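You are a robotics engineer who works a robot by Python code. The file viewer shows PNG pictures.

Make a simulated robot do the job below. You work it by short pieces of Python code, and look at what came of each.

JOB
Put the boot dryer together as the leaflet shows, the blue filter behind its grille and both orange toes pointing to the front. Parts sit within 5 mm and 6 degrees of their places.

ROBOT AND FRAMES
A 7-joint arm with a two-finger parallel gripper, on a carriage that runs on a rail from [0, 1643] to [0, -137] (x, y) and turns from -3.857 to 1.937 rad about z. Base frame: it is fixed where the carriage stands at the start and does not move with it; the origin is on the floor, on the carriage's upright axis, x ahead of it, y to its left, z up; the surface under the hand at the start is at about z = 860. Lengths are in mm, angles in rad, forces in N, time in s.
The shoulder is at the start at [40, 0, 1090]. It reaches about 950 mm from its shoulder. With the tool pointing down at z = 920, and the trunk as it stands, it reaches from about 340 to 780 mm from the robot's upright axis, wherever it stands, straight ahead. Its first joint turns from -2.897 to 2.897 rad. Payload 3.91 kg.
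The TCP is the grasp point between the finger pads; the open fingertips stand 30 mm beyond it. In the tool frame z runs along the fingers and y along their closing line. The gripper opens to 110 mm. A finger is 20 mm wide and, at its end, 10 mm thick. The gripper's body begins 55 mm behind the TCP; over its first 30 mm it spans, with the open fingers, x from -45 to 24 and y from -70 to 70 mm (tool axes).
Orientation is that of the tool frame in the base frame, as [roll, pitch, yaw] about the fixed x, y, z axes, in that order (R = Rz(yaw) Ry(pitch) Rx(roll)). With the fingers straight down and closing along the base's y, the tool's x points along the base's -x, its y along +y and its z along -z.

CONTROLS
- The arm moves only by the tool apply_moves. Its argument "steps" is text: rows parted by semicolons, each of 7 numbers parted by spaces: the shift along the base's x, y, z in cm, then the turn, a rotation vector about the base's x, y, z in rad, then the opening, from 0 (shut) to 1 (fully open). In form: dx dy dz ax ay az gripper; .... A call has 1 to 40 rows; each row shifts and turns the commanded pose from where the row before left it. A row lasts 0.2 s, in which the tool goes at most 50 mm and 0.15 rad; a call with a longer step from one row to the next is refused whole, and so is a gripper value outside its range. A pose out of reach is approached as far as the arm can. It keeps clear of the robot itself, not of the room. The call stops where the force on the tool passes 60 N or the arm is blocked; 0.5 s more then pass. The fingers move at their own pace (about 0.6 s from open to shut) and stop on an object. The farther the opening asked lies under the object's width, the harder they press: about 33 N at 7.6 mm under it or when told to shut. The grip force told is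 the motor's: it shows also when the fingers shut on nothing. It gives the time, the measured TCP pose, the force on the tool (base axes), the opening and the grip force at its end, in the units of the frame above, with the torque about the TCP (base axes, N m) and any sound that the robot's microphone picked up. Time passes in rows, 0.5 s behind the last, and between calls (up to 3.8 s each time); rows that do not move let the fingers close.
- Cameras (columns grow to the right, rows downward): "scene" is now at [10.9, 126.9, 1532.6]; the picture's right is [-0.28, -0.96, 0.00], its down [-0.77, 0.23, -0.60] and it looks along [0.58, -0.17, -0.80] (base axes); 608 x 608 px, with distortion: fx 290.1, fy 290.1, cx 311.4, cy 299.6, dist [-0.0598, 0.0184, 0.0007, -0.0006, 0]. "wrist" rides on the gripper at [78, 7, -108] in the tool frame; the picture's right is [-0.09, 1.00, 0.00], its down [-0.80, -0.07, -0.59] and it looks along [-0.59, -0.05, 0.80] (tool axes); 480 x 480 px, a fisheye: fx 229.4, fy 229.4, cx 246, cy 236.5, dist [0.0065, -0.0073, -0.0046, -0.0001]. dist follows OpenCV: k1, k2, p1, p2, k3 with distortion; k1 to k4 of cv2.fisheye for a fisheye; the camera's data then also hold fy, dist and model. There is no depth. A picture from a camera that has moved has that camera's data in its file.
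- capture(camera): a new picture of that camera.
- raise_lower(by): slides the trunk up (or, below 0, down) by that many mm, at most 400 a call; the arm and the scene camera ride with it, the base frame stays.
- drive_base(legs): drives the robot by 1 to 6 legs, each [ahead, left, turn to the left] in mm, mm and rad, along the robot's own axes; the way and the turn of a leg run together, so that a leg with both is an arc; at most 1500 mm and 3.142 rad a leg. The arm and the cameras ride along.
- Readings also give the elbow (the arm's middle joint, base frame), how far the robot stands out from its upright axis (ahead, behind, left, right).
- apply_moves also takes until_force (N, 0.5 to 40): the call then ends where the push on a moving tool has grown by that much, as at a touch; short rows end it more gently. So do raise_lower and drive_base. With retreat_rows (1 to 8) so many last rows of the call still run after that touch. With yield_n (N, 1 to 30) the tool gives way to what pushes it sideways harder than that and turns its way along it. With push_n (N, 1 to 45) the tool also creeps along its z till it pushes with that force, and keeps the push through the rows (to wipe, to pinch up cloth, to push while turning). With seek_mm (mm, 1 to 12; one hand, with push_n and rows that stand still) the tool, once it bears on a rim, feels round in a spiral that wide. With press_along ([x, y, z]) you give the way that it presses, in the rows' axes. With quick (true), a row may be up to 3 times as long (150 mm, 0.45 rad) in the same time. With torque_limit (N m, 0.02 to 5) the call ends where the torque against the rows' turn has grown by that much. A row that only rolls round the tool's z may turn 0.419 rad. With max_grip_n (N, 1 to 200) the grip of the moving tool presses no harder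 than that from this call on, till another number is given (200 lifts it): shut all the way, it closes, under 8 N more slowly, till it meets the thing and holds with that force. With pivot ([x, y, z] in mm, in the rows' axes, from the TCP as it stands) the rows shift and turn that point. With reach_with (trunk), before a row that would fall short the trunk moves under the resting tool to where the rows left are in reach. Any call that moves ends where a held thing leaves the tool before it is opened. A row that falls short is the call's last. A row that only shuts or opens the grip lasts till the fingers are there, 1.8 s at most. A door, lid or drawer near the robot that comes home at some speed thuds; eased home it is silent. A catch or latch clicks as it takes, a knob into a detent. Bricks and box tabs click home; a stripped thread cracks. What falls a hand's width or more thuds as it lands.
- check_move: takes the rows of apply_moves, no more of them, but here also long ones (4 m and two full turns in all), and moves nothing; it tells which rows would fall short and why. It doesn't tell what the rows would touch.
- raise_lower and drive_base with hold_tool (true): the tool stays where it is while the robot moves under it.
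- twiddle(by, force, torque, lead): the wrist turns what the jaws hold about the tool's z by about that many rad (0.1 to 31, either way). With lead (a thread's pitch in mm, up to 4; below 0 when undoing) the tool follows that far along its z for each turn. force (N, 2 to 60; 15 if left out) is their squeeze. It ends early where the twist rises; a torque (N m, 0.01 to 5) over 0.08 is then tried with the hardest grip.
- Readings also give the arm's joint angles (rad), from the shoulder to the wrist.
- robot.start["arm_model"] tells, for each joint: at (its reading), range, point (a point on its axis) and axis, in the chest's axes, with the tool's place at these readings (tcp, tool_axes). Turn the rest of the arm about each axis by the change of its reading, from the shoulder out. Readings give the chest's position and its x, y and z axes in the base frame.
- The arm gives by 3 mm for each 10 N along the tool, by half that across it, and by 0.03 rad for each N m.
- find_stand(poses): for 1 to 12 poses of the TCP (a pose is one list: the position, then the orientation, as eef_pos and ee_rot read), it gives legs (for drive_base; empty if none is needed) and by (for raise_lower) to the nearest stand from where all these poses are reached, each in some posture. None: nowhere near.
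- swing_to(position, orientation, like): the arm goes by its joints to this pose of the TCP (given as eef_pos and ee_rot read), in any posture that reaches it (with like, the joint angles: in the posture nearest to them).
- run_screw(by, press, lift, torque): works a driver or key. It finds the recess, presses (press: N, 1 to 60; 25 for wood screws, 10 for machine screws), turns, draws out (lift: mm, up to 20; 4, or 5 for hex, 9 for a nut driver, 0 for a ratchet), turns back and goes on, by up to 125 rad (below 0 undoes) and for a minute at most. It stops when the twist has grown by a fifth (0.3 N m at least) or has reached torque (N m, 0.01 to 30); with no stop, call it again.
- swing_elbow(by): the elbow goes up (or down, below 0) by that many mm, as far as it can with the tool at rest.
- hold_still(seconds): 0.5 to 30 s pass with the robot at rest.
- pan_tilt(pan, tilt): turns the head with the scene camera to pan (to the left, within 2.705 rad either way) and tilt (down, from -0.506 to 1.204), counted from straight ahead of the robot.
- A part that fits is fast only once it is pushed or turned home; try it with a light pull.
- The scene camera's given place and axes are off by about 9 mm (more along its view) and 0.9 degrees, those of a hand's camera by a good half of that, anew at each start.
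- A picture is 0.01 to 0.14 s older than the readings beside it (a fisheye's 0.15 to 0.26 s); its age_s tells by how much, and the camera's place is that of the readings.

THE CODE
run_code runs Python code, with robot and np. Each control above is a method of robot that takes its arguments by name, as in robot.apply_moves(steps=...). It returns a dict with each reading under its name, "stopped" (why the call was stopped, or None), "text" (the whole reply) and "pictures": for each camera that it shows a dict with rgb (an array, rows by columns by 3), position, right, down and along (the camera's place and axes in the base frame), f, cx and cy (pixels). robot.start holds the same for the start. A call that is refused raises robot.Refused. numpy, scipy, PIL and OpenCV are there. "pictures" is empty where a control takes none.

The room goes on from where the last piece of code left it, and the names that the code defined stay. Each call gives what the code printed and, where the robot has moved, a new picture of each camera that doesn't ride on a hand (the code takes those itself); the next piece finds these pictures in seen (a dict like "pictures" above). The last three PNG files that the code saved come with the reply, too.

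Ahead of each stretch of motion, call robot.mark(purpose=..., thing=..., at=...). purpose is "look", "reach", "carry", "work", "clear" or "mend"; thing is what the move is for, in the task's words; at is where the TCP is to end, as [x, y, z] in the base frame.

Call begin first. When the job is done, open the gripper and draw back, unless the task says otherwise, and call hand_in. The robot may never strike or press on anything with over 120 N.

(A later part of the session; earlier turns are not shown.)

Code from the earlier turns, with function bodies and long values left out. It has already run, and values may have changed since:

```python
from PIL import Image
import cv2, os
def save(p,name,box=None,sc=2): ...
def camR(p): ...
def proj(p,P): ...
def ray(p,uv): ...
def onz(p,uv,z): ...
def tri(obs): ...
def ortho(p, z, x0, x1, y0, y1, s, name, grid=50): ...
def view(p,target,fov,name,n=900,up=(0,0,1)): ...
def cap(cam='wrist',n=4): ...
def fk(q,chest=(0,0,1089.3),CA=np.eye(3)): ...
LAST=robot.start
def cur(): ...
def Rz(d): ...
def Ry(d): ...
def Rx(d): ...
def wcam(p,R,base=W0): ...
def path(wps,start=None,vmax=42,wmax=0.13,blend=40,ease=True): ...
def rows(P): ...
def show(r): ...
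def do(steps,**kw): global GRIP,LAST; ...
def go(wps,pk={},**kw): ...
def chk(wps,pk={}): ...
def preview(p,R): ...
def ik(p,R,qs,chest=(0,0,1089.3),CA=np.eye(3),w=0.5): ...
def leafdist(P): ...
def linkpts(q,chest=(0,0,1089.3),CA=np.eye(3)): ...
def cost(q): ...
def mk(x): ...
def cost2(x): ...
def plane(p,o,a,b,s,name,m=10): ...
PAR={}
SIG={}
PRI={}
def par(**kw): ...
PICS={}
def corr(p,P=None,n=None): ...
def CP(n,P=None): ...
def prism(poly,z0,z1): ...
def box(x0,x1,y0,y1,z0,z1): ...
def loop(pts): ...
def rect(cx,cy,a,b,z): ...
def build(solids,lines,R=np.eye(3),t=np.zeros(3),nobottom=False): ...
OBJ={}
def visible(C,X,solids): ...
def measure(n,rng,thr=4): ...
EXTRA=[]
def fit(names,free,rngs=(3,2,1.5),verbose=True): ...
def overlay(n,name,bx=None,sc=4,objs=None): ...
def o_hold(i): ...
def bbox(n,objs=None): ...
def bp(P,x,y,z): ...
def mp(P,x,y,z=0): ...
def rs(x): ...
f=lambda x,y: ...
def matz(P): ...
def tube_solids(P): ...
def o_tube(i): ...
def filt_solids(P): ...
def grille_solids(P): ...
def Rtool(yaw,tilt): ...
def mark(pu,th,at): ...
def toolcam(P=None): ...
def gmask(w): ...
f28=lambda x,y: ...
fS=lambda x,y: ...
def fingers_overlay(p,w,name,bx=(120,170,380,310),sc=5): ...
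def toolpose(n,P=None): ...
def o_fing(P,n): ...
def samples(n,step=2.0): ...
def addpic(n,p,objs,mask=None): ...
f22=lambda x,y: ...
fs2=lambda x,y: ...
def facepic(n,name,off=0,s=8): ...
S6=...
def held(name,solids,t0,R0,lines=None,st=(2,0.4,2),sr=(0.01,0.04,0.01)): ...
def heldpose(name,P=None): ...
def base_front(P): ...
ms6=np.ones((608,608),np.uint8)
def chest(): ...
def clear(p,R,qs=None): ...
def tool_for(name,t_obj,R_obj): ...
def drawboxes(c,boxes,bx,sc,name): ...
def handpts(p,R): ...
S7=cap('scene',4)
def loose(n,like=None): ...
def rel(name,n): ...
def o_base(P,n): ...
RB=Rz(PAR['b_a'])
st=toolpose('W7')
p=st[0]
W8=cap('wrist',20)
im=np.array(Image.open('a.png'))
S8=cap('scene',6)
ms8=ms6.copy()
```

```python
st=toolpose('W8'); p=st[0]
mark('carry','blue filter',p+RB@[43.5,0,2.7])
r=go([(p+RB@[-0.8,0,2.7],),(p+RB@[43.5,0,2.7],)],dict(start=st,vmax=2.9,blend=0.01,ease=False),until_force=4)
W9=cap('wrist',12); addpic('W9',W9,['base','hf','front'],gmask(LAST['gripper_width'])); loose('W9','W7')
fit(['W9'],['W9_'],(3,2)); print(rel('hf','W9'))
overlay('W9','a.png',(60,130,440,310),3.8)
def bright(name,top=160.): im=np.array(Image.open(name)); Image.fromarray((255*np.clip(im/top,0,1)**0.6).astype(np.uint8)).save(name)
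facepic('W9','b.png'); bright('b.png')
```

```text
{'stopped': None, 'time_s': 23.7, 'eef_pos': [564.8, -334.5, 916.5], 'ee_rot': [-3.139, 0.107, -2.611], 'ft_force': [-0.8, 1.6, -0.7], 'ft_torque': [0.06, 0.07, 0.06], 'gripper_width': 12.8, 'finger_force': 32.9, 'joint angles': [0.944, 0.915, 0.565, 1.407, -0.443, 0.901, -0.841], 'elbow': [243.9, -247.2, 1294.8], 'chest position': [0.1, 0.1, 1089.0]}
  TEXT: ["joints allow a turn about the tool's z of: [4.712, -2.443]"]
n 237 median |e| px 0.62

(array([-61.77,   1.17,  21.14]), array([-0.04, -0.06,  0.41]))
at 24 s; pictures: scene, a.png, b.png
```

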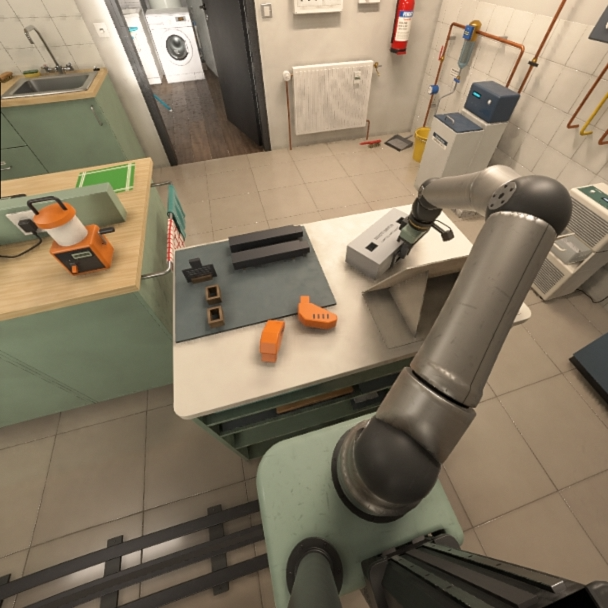

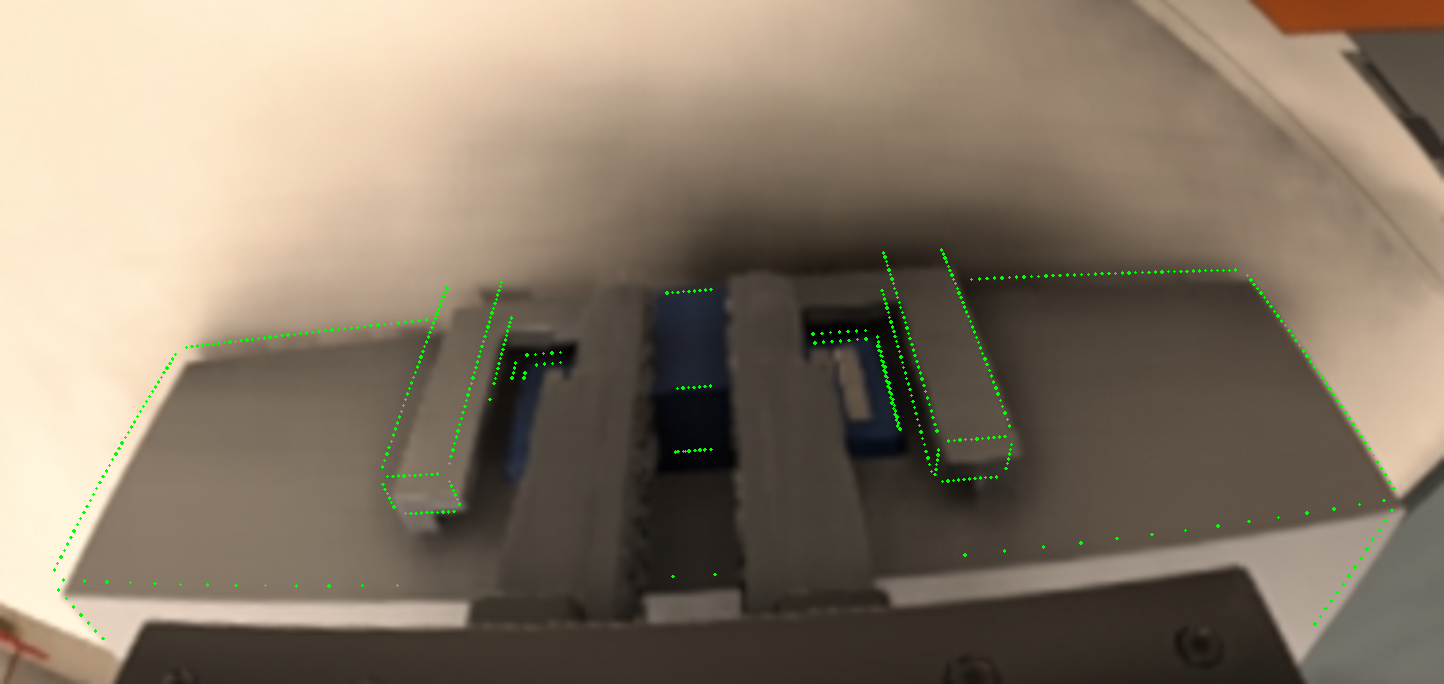

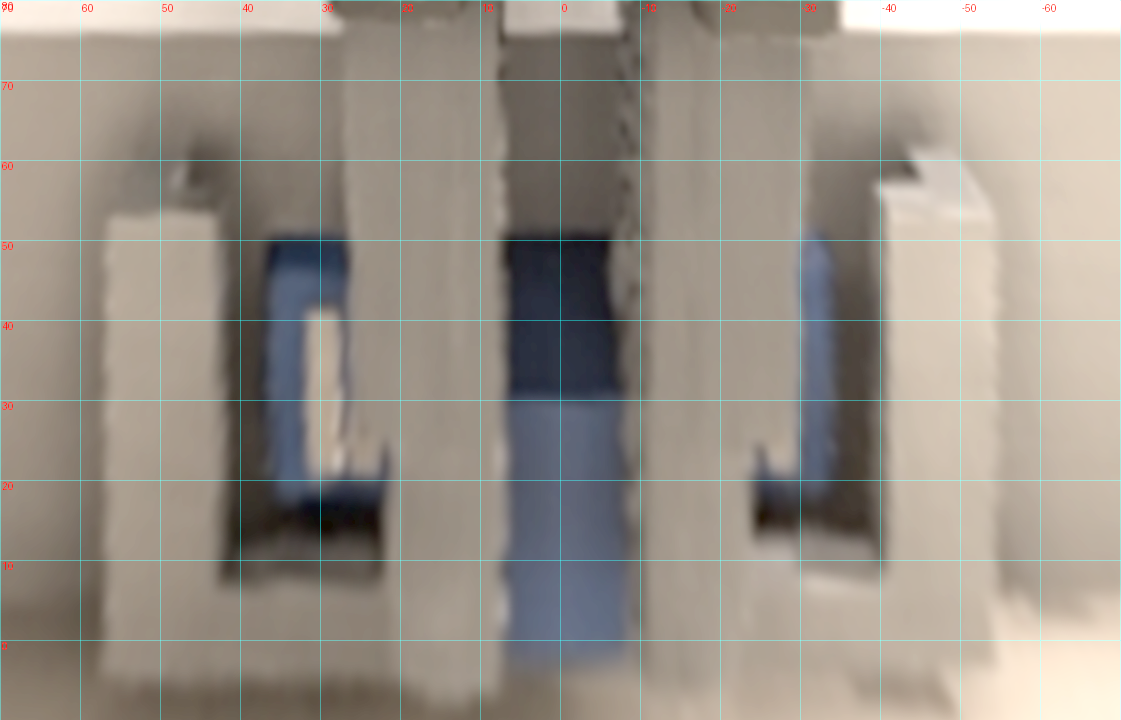

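```python
def scene_base(n,poly=None,keep=False):
    S=cap('scene',6); m=ms6.copy()
    if poly is not None: cv2.fillPoly(m,[np.array(poly)],0)
    addpic(n,dict(S6,rgb=S['rgb']),['base'],m); old={k:PAR[k] for k in ('b_x','b_y','b_a')}
    fit([n],['b_x','b_y','b_a'],(3,2,1.5)); overlay(n,'s.png',(335,195,450,285),10)
    if not keep: PAR.update(old)
scene_base('S9',[[390,265],[397,225],[412,205],[450,200],[450,270]])
PICS['W9']['objs']=['base','front']; loose('W9','W7')
fit(['W9'],['W9_'],(7,5,3,2)); print(rel('hf','W9'),toolpose('W9')[0],toolpose('W8')[0],toolpose('W7')[0])
overlay('W9','a.png',(60,130,440,310),3.8); facepic('W9','b.png'); bright('b.png')
```

```text
n 111 median |e| px 0.12
b_x=631.6(0.37), b_y=-297.7(0.37), b_a=30.84(0.22)
n 342 median |e| px 0.25

(array([-64.49,  -0.54,  19.39]), array([-0.14, -0.07,  0.12])) [ 563.52389255 -338.82512328  916.42899875] [ 528.68407533 -359.24840783  913.33711131] [ 518.78099656 -363.72994372  916.56853733]
at 24 s; pictures: s.png, a.png, b.png
```

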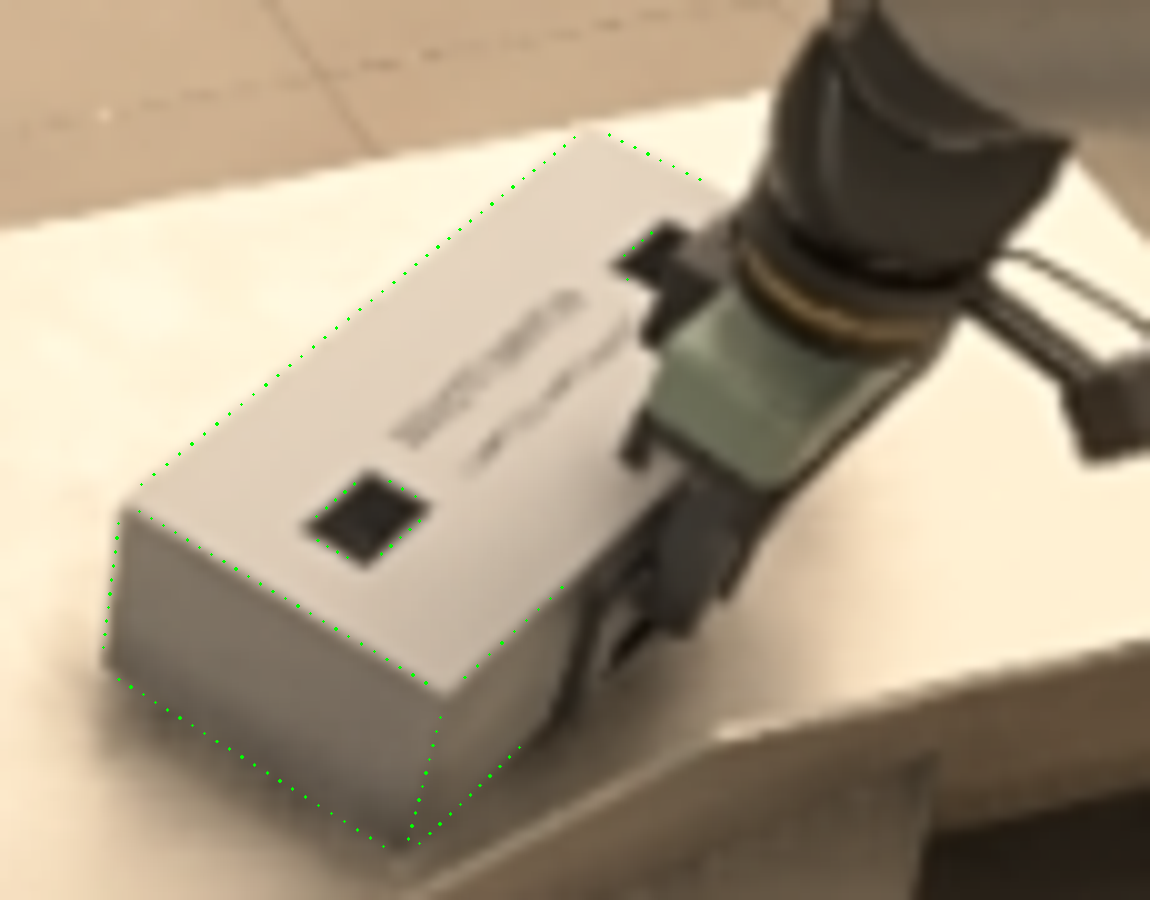

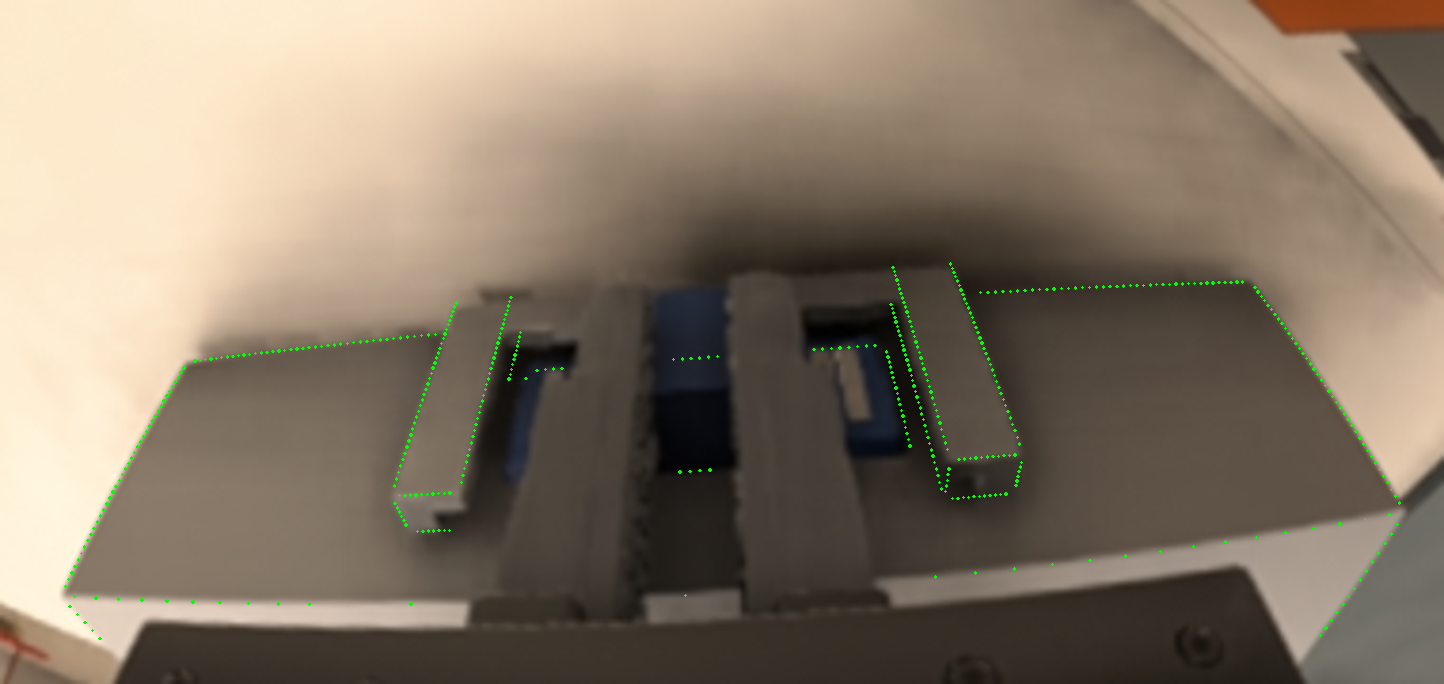

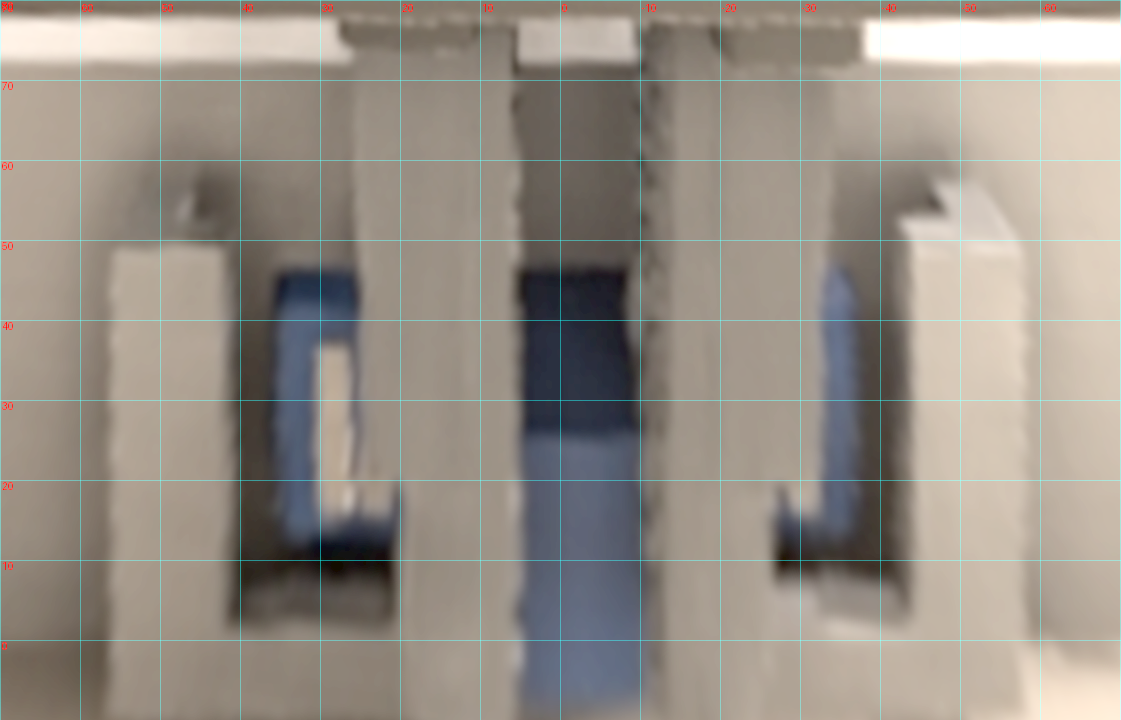

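```python
def base_front(P):
    x=-P['b_D']/2; w=P['bs_w']/2
    L=loop([(x,-w,P['bs_z0']),(x,w,P['bs_z0']),(x,w,P['bs_z1']),(x,-w,P['bs_z1'])])
    S=[box(x-P['br_d'],x-P['br_g'],s*P['br_i'],s*P['br_o'],0,P['br_h']) for s in (1,-1)]+[box(x-P['br_g'],x,s*P['br_m'],s*P['br_o'],0,P['br_h']) for s in (1,-1)]
    return S,L
par(br_g=(5.6,1),br_m=(46,1),bs_z0=(18,1))
PICS['W9']['objs']=['base','front','hf']
fit(['W0','W1','S1','W2','W4','W6','S6','W7','W8','W9'],[''],(1.5,1.5),False)
print({k:round(PAR[k],2) for k in PAR if k.startswith(('b','f_','tab','mat_h','wt'))}); print(rel('hf','W9'))
RB=Rz(PAR['b_a']); st=toolpose('W9')
edge=st[0]+st[1]@[-10,0,30]; print('finger edge in base frame',RB.T@(edge-bp(PAR,-PAR['b_D']/2,0,0)))
Rp=Rtool(PAR['b_a'],12)
def edge_pose(x,z): return bp(PAR,-PAR['b_D']/2+x,0,z)-Rp@[-10,0,30]
pb=edge_pose(-23.5,27); clear(pb,Rp)
mark('work','blue filter',edge_pose(2,27))
GRIP=0.2
rs_=['0 0 0 0 0 0 0.2']+rows(path([(pb,Rp,0.2)],start=st,vmax=10))+['0 0 0 0 0 0 0']
do(rs_)
W10=cap('wrist',6); addpic('W10',W10,['base','front'],gmask(LAST['gripper_width'])); loose('W10','W9')
fit(['W10'],['W10_'],(6,4,2)); st=toolpose('W10'); print('finger edge',RB.T@(st[0]+st[1]@[-10,0,30]-bp(PAR,-PAR['b_D']/2,0,0)))
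overlay('W10','a.png',(60,130,440,310),3.8)
```

```text
{'wt0': 1.87, 'wt1': -5.82, 'wt2': 2.91, 'tab_z': 860.68, 'mat_h': 8.2, 'b_x': 631.4, 'b_y': -296.33, 'b_a': 30.89, 'b_L': 260.01, 'b_D': 119.81, 'b_H': 72.68, 'b_s': 85.24, 'b_sw': 36.26, 'b_sd': 24.1, 'f_x': 740.97, 'f_y': 249.19, 'f_a': 48.48, 'f_W': 68.57, 'f_D': 42.78, 'f_H': 26.83, 'f_tw': 14.14, 'f_tl': 14.35, 'bs_w': 70.55, 'bs_z0': 16.97, 'bs_z1': 46.84, 'br_d': 9.07, 'br_i': 39.32, 'br_o': 52.16, 'br_h': 57.51, 'br_g': 5.22, 'br_m': 45.94}
(array([-64.29,  -0.46,  19.54]), array([-0.13,  0.36,  0.18]))
finger edge in base frame [-5.85720364 -0.48431922 27.82886208]
q [ 1.07  0.91  0.63  1.48 -0.4   0.82 -0.93] err 0.0 link axis-leaflet 102 hand-leaflet 28
{'stopped': None, 'time_s': 25.8, 'eef_pos': [547.7, -343.0, 916.0], 'ee_rot': [3.141, 0.209, -2.606], 'ft_force': [0.3, 0.8, 0.0], 'ft_torque': [-0.01, 0.0, 0.01], 'gripper_width': 0.0, 'finger_force': 25.6, 'joint angles': [1.056, 0.904, 0.623, 1.485, -0.396, 0.812, -0.922], 'elbow': [216.9, -268.3, 1299.7], 'chest position': [0.2, -0.1, 1088.9]}
  TEXT: ["joints allow a turn about the tool's z of: [4.712, -2.443]"]
n 342 median |e| px 0.19

finger edge [-20.78268962   1.22270963  27.16681854]
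at 26 s; pictures: scene, a.png
```

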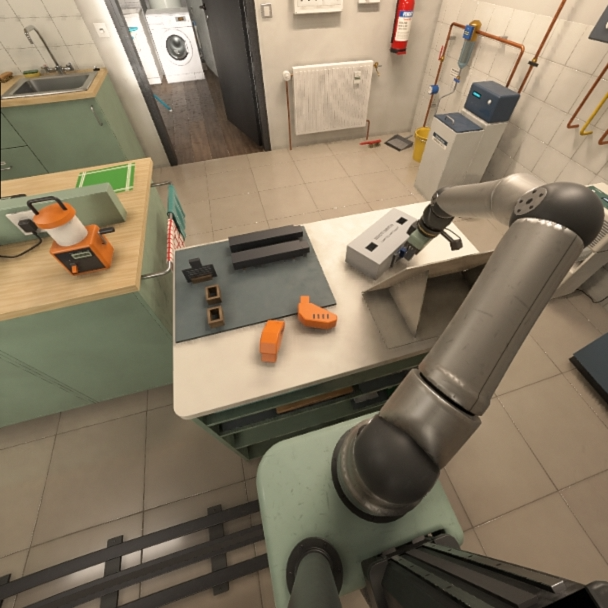

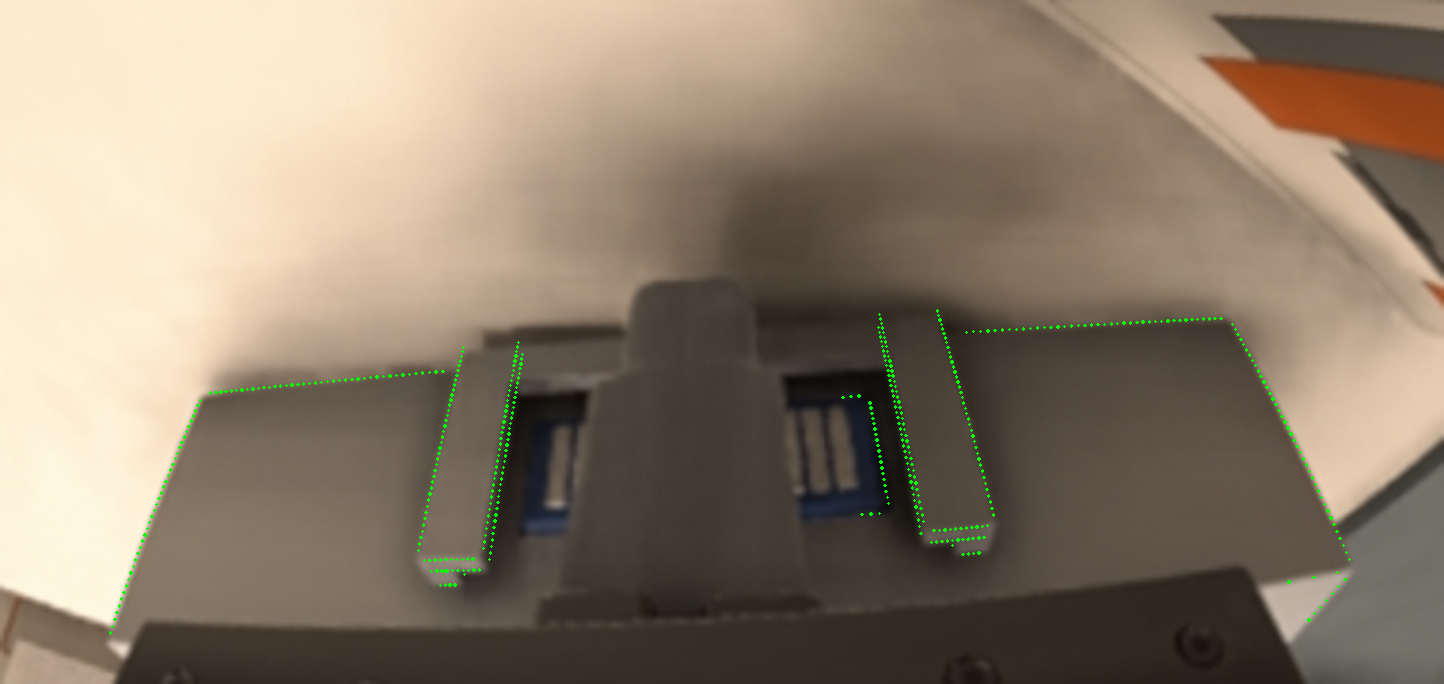

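```python
p=st[0]; mark('work','blue filter',p+RB@[24,-1,0])
r=go([(p+RB@[27,-1,0],)],dict(start=st,vmax=3.4,ease=False),until_force=6)
W11=cap('wrist',6); addpic('W11',W11,['base','front'],gmask(LAST['gripper_width'])); loose('W11','W9')
fit(['W11'],['W11_'],(6,4,2)); st=toolpose('W11'); print('finger edge',RB.T@(st[0]+st[1]@[-10,0,30]-bp(PAR,-PAR['b_D']/2,0,0)))
overlay('W11','a.png',(40,130,460,310),3.5)
scene_base('S11',[[390,265],[397,225],[412,205],[450,200],[450,270]])
```

```text
{'stopped': "stopped in row 8: the force on the tool changed by as much as was asked; the commanded pose now lies on the row's line, as far along as the tool got", 'time_s': 28.2, 'eef_pos': [565.6, -333.9, 915.0], 'ee_rot': [3.141, 0.207, -2.606], 'ft_force': [-1.0, -0.4, -0.2], 'ft_torque': [-0.03, 0.03, -0.01], 'gripper_width': 0.0, 'finger_force': 25.4, 'joint angles': [1.009, 0.922, 0.614, 1.44, -0.396, 0.829, -0.897], 'elbow': [228.0, -260.0, 1293.4], 'chest position': [0.1, -0.1, 1088.9]}
  TEXT: ["joints allow a turn about the tool's z of: [4.712, -2.443]", "stopped in row 8: the force on the tool changed by as much as was asked; the commanded pose now lies on the row's line, as far along as the tool got"]
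n 414 median |e| px 0.21

finger edge [ 0.60619504 -0.9471757  27.16147211]
n 115 median |e| px 0.12
b_x=631.5(0.37), b_y=-296.3(0.36), b_a=30.82(0.21)
at 28 s; pictures: scene, a.png, s.png
```

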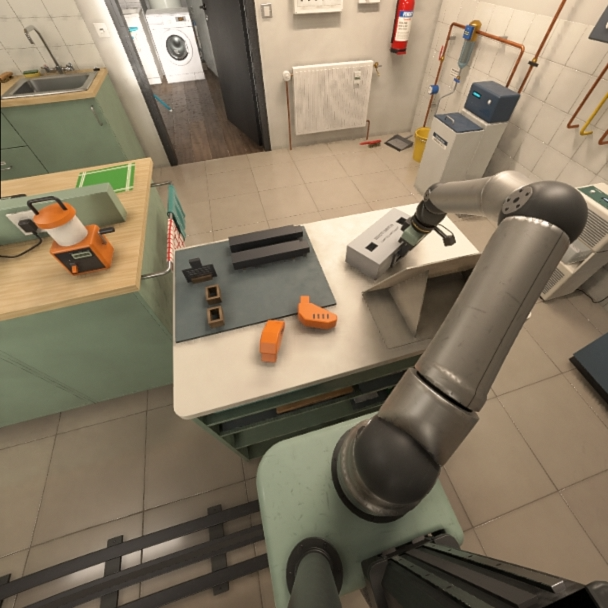

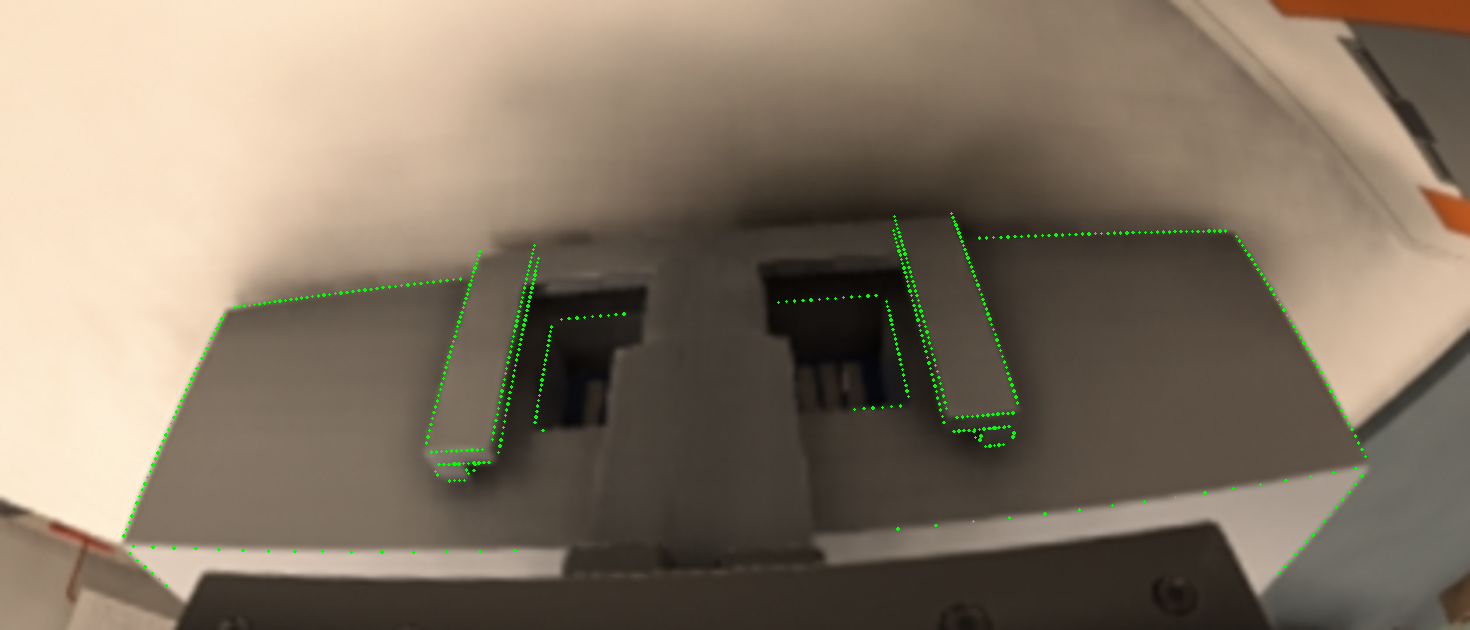

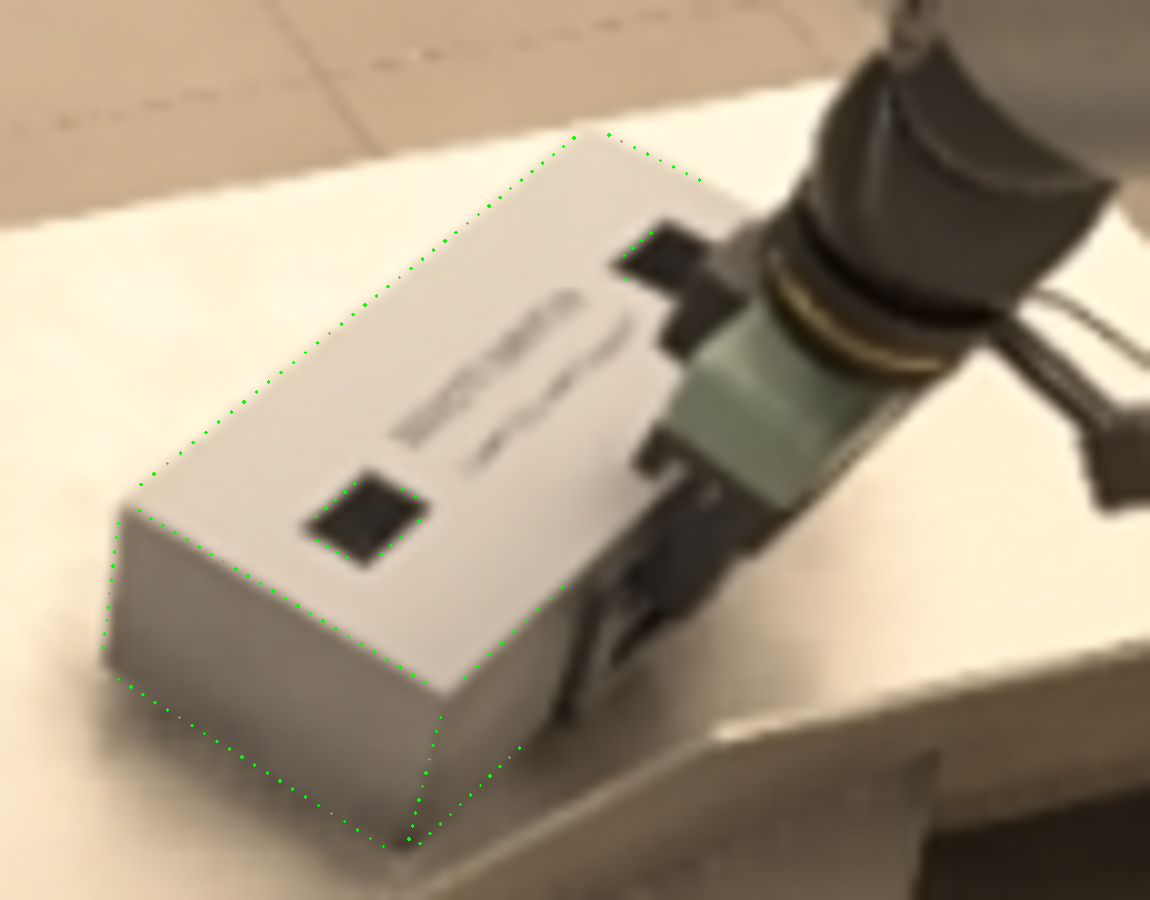

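```python
def gpose(P=None):
    P=P or PAR; return np.array([P['g_x'],P['g_y'],matz(P)+P['g_z']]),Rz(P['g_a'])@Ry(P['g_lean'])
tg,Rgr=gpose(); Rg=Rtool(PAR['g_a'],0); pg=tg+Rgr@[0,0,PAR['g_tb']+1]+[0,0,30]; print(pg)
st=toolpose('W11'); p=st[0]
wp=[(p+RB@[-14,0,22],None,0),(p+RB@[-14,0,100],Rtool(29,9),0.1),(pg+[0,0,50],Rg,0.48)]; pk=dict(start=st,vmax=42,blend=45)
if 'every row' in chk(wp,pk)['text']:
    mark('reach','grille',pg)
    go(wp,pk)
    W12=cap('wrist',10); addpic('W12',W12,['mat','h1','h2','t1','t2','g','fing'],gmask(LAST['gripper_width'])); loose('W12')
    fit(['W12'],['W12_'],(6,4,2)); print(toolpose('W12')[0])
    overlay('W12','a.png',(0,0,480,340),2.8)
```

```text
[664.35045205 293.78372868 969.04020902]
19 rows
every row is in reach
{'stopped': None, 'time_s': 32.4, 'eef_pos': [662.5, 296.3, 1018.7], 'ee_rot': [-3.136, 0.005, -3.137], 'ft_force': [0.2, -0.3, -0.9], 'ft_torque': [0.02, 0.0, -0.02], 'gripper_width': 51.9, 'finger_force': 0.1, 'joint angles': [-0.271, 0.986, 0.431, 0.874, -0.374, 1.34, 0.602], 'elbow': [358.7, 103.4, 1268.1], 'chest position': [0.7, -0.6, 1089.5]}
  TEXT: ["joints allow a turn about the tool's z of: [2.618, -3.84]"]
n 864 median |e| px 0.19

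[ 663.89055516  297.06812772 1018.85838639]
at 32 s; pictures: scene, a.png
```

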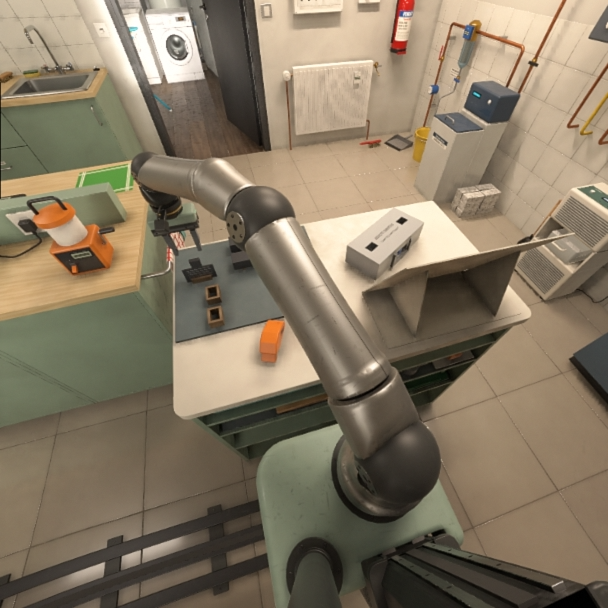

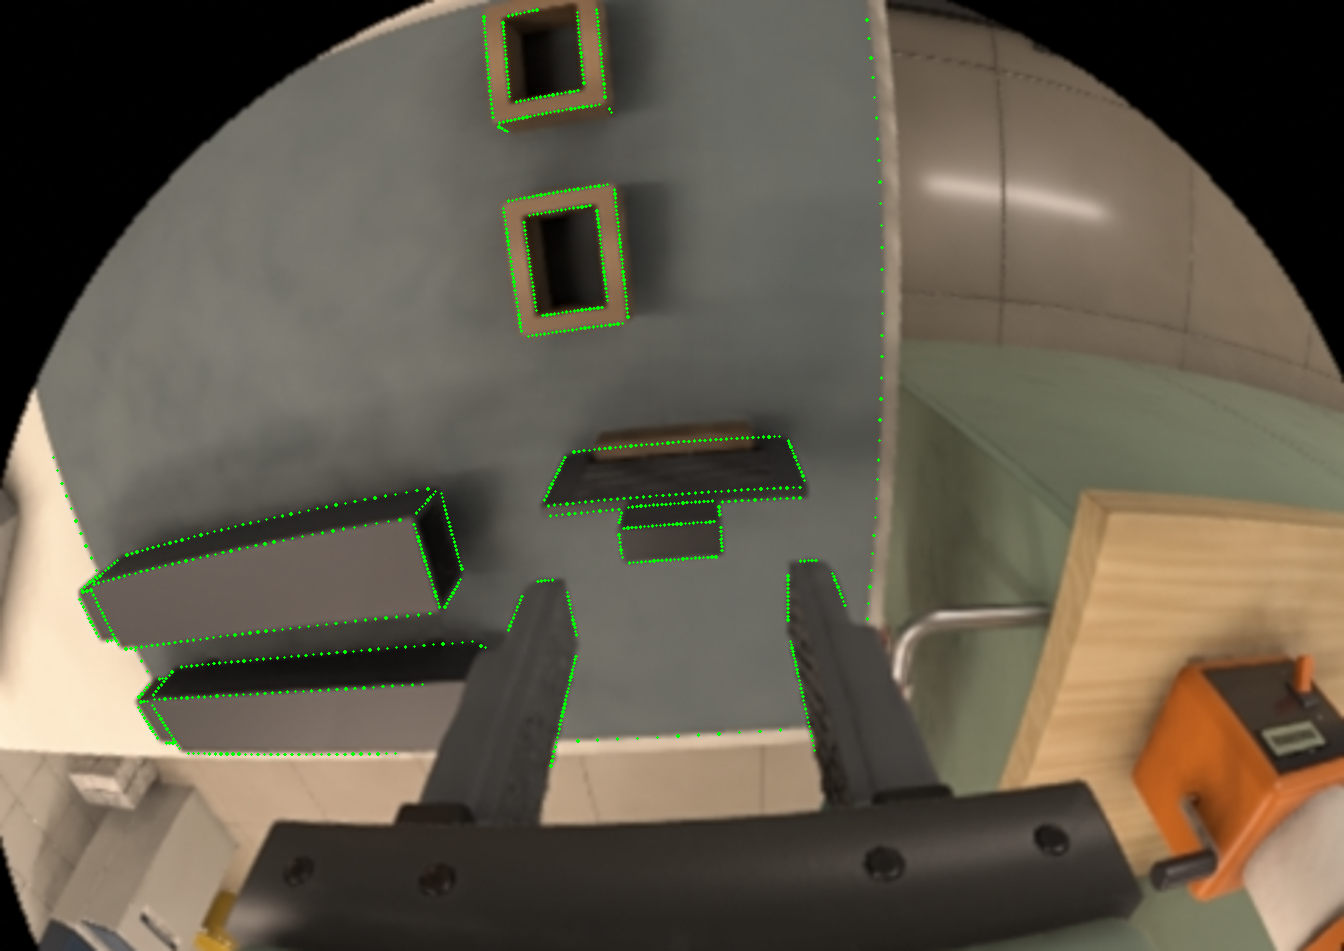

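```python
fit(['W0','W1','S1','W2','W3','W4','W6','W9','W12'],[''],(1.5,),False)
print({k:round(PAR[k],2) for k in PAR if k.startswith(('g_','t_','b_','tab','mat_h','wt'))})
tg,Rgr=gpose(); Rg=Rtool(PAR['g_a'],0); pg=tg+Rgr@[0,0,PAR['g_tb']+0.5]+[0,0,30]; st=toolpose('W12'); print(pg,st[0])
mark('reach','grille',pg)
go([(pg,Rg,0.42)],dict(start=st,vmax=18))
W13=cap('wrist',8); addpic('W13',W13,['mat','h2','t1','t2','g','fing'],gmask(LAST['gripper_width'])); loose('W13')
fit(['W13'],['W13_'],(6,4,2)); print(toolpose('W13')[0]-pg)
overlay('W13','a.png',(0,0,480,340),2.8)
```

```text
{'wt0': 1.65, 'wt1': -5.82, 'wt2': 2.93, 'tab_z': 860.4, 'mat_h': 7.22, 'b_x': 631.37, 'b_y': -296.98, 'b_a': 30.98, 'b_L': 259.78, 'b_D': 119.65, 'b_H': 72.56, 'b_s': 85.12, 'b_sw': 36.28, 'b_sd': 24.15, 't_x1': 687.34, 't_x2': 767.53, 't_y': 192.06, 't_z': 23.83, 't_W': 43.37, 't_T': 31.5, 't_L': 220.19, 't_sw': 34.35, 't_st': 22.5, 't_sl': 23.85, 'g_x': 662.07, 'g_y': 293.79, 'g_z': 0.1, 'g_W': 89.75, 'g_H': 54.08, 'g_T': 3.87, 'g_tw': 29.71, 'g_tt': 11.65, 'g_th': 84.26, 'g_tb': 69.77, 'g_lean': 1.81, 'g_a': 0.07}
[664.29767111 293.78808796 967.95589795] [ 663.55344175  297.00108263 1018.96680396]
{'stopped': None, 'time_s': 33.6, 'eef_pos': [665.1, 292.2, 967.2], 'ee_rot': [3.141, -0.003, 3.14], 'ft_force': [-0.1, -1.0, 0.0], 'ft_torque': [-0.01, -0.01, -0.02], 'gripper_width': 47.7, 'finger_force': 0.0, 'joint angles': [-0.239, 1.037, 0.459, 0.939, -0.412, 1.244, 0.628], 'elbow': [367.0, 96.9, 1255.3], 'chest position': [-0.7, -0.4, 1090.3]}
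  TEXT: ["joints allow a turn about the tool's z of: [2.618, -3.84]"]
n 781 median |e| px 0.16

[ 1.04603227 -0.10664527  0.30290432]
at 34 s; pictures: scene, a.png
```

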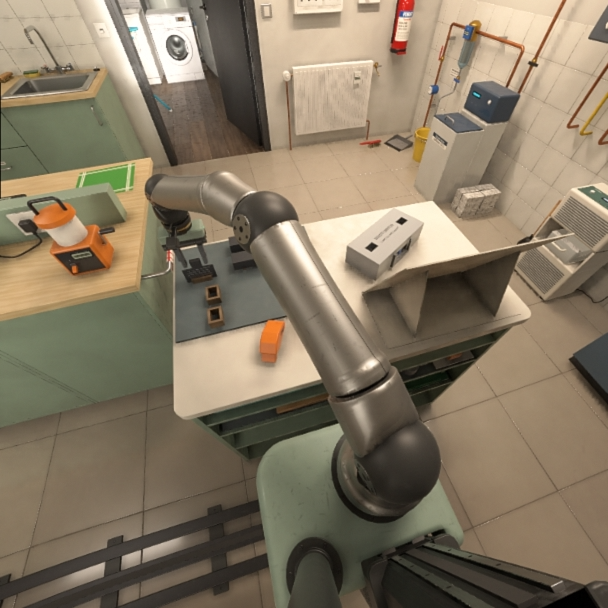

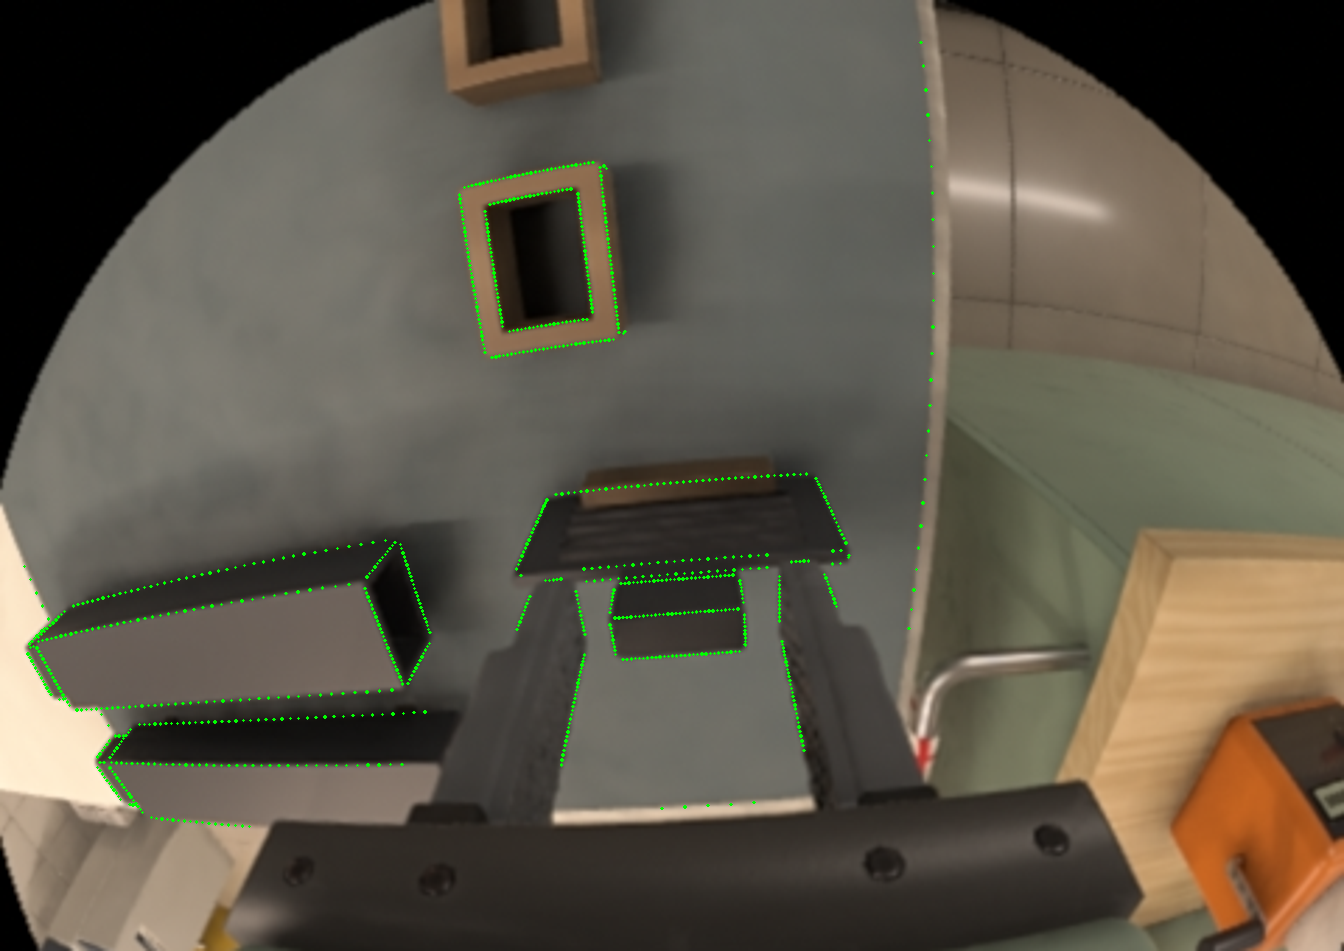

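```python
r=do('0 0 0 0 0 0 0')
st=toolpose('W13'); tg,Rgr=gpose(); t0=st[1].T@(tg-st[0]); t0[1]=0; print(t0)
held('hg',grille_solids,t0,Rtool(0,0).T@Ry(PAR['g_lean']),st=(1.5,0.6,0.7),sr=(0.006,0.02,0.02))
if 25<r['gripper_width']<32:
    RB=Rz(PAR['b_a']); p,R=tool_for('hg',bp(PAR,-PAR['b_D']/2-4,0,82),RB); print(p)
    wp=[(st[0]+[0,0,95],None,0),(p+[0,0,35],R,0),(p,R,0)]; pk=dict(start=st,vmax=38,blend=45)
    if 'every row' in chk(wp,pk)['text']:
        mark('carry','grille',p-[0,0,73])
        go(wp,pk)
        W14=cap('wrist',12); addpic('W14',W14,['base','front','hg'],gmask(LAST['gripper_width'])); loose('W14','W9')
        PICS['W14']['objs']=['base']; fit(['W14'],['W14_'],(6,4,2),False); PICS['W14']['objs']=['base','front','hg']
        fit(['W14'],['W14_','hg_'],(2,1.5)); print(rel('hg','W14'))
        overlay('W14','a.png',(120,135,370,290),5.6); save(W14,'b.png',(180,140,310,250),9); bright('b.png',200.)
```

```text
{'stopped': None, 'time_s': 34.5, 'eef_pos': [665.1, 292.3, 967.2], 'ee_rot': [3.141, -0.003, 3.14], 'ft_force': [0.3, -0.4, 1.2], 'ft_torque': [0.03, -0.02, 0.02], 'gripper_width': 29.1, 'finger_force': 32.8, 'joint angles': [-0.239, 1.037, 0.459, 0.939, -0.412, 1.244, 0.628], 'elbow': [367.0, 96.9, 1255.3], 'chest position': [-0.7, -0.4, 1090.3]}
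  TEXT: ['mean force: [0.05, 0.01, 0.2]', "joints allow a turn about the tool's z of: [2.618, -3.84]"]
[  3.38474847   0.         100.53333041]
[ 576.81906022 -329.7300402  1042.99193129]
21 rows
every row is in reach
{'stopped': None, 'time_s': 39.2, 'eef_pos': [575.0, -330.8, 1044.6], 'ee_rot': [3.14, 0.03, -2.605], 'ft_force': [-0.8, -0.2, 0.1], 'ft_torque': [0.0, 0.04, 0.0], 'gripper_width': 29.1, 'finger_force': 33.1, 'joint angles': [0.876, 0.784, 0.559, 1.241, -0.384, 1.211, -0.86], 'elbow': [241.2, -209.5, 1336.7], 'chest position': [-0.7, -0.4, 1089.8]}
  TEXT: ["joints allow a turn about the tool's z of: [4.363, -2.443]"]
n 560 median |e| px 0.15
hg_t0=-0.6959(0.21), hg_r0=5.607e-05(0.0047), hg_t1=-0.1988(0.18), hg_r1=-0.01023(0.004), hg_t2=-0.9615(0.36), hg_r2=-0.004255(0.0042)
(array([-63.29,  -1.69,  85.82]), array([ 0.08, -0.42,  0.02]))
at 39 s; pictures: scene, a.png, b.png
```

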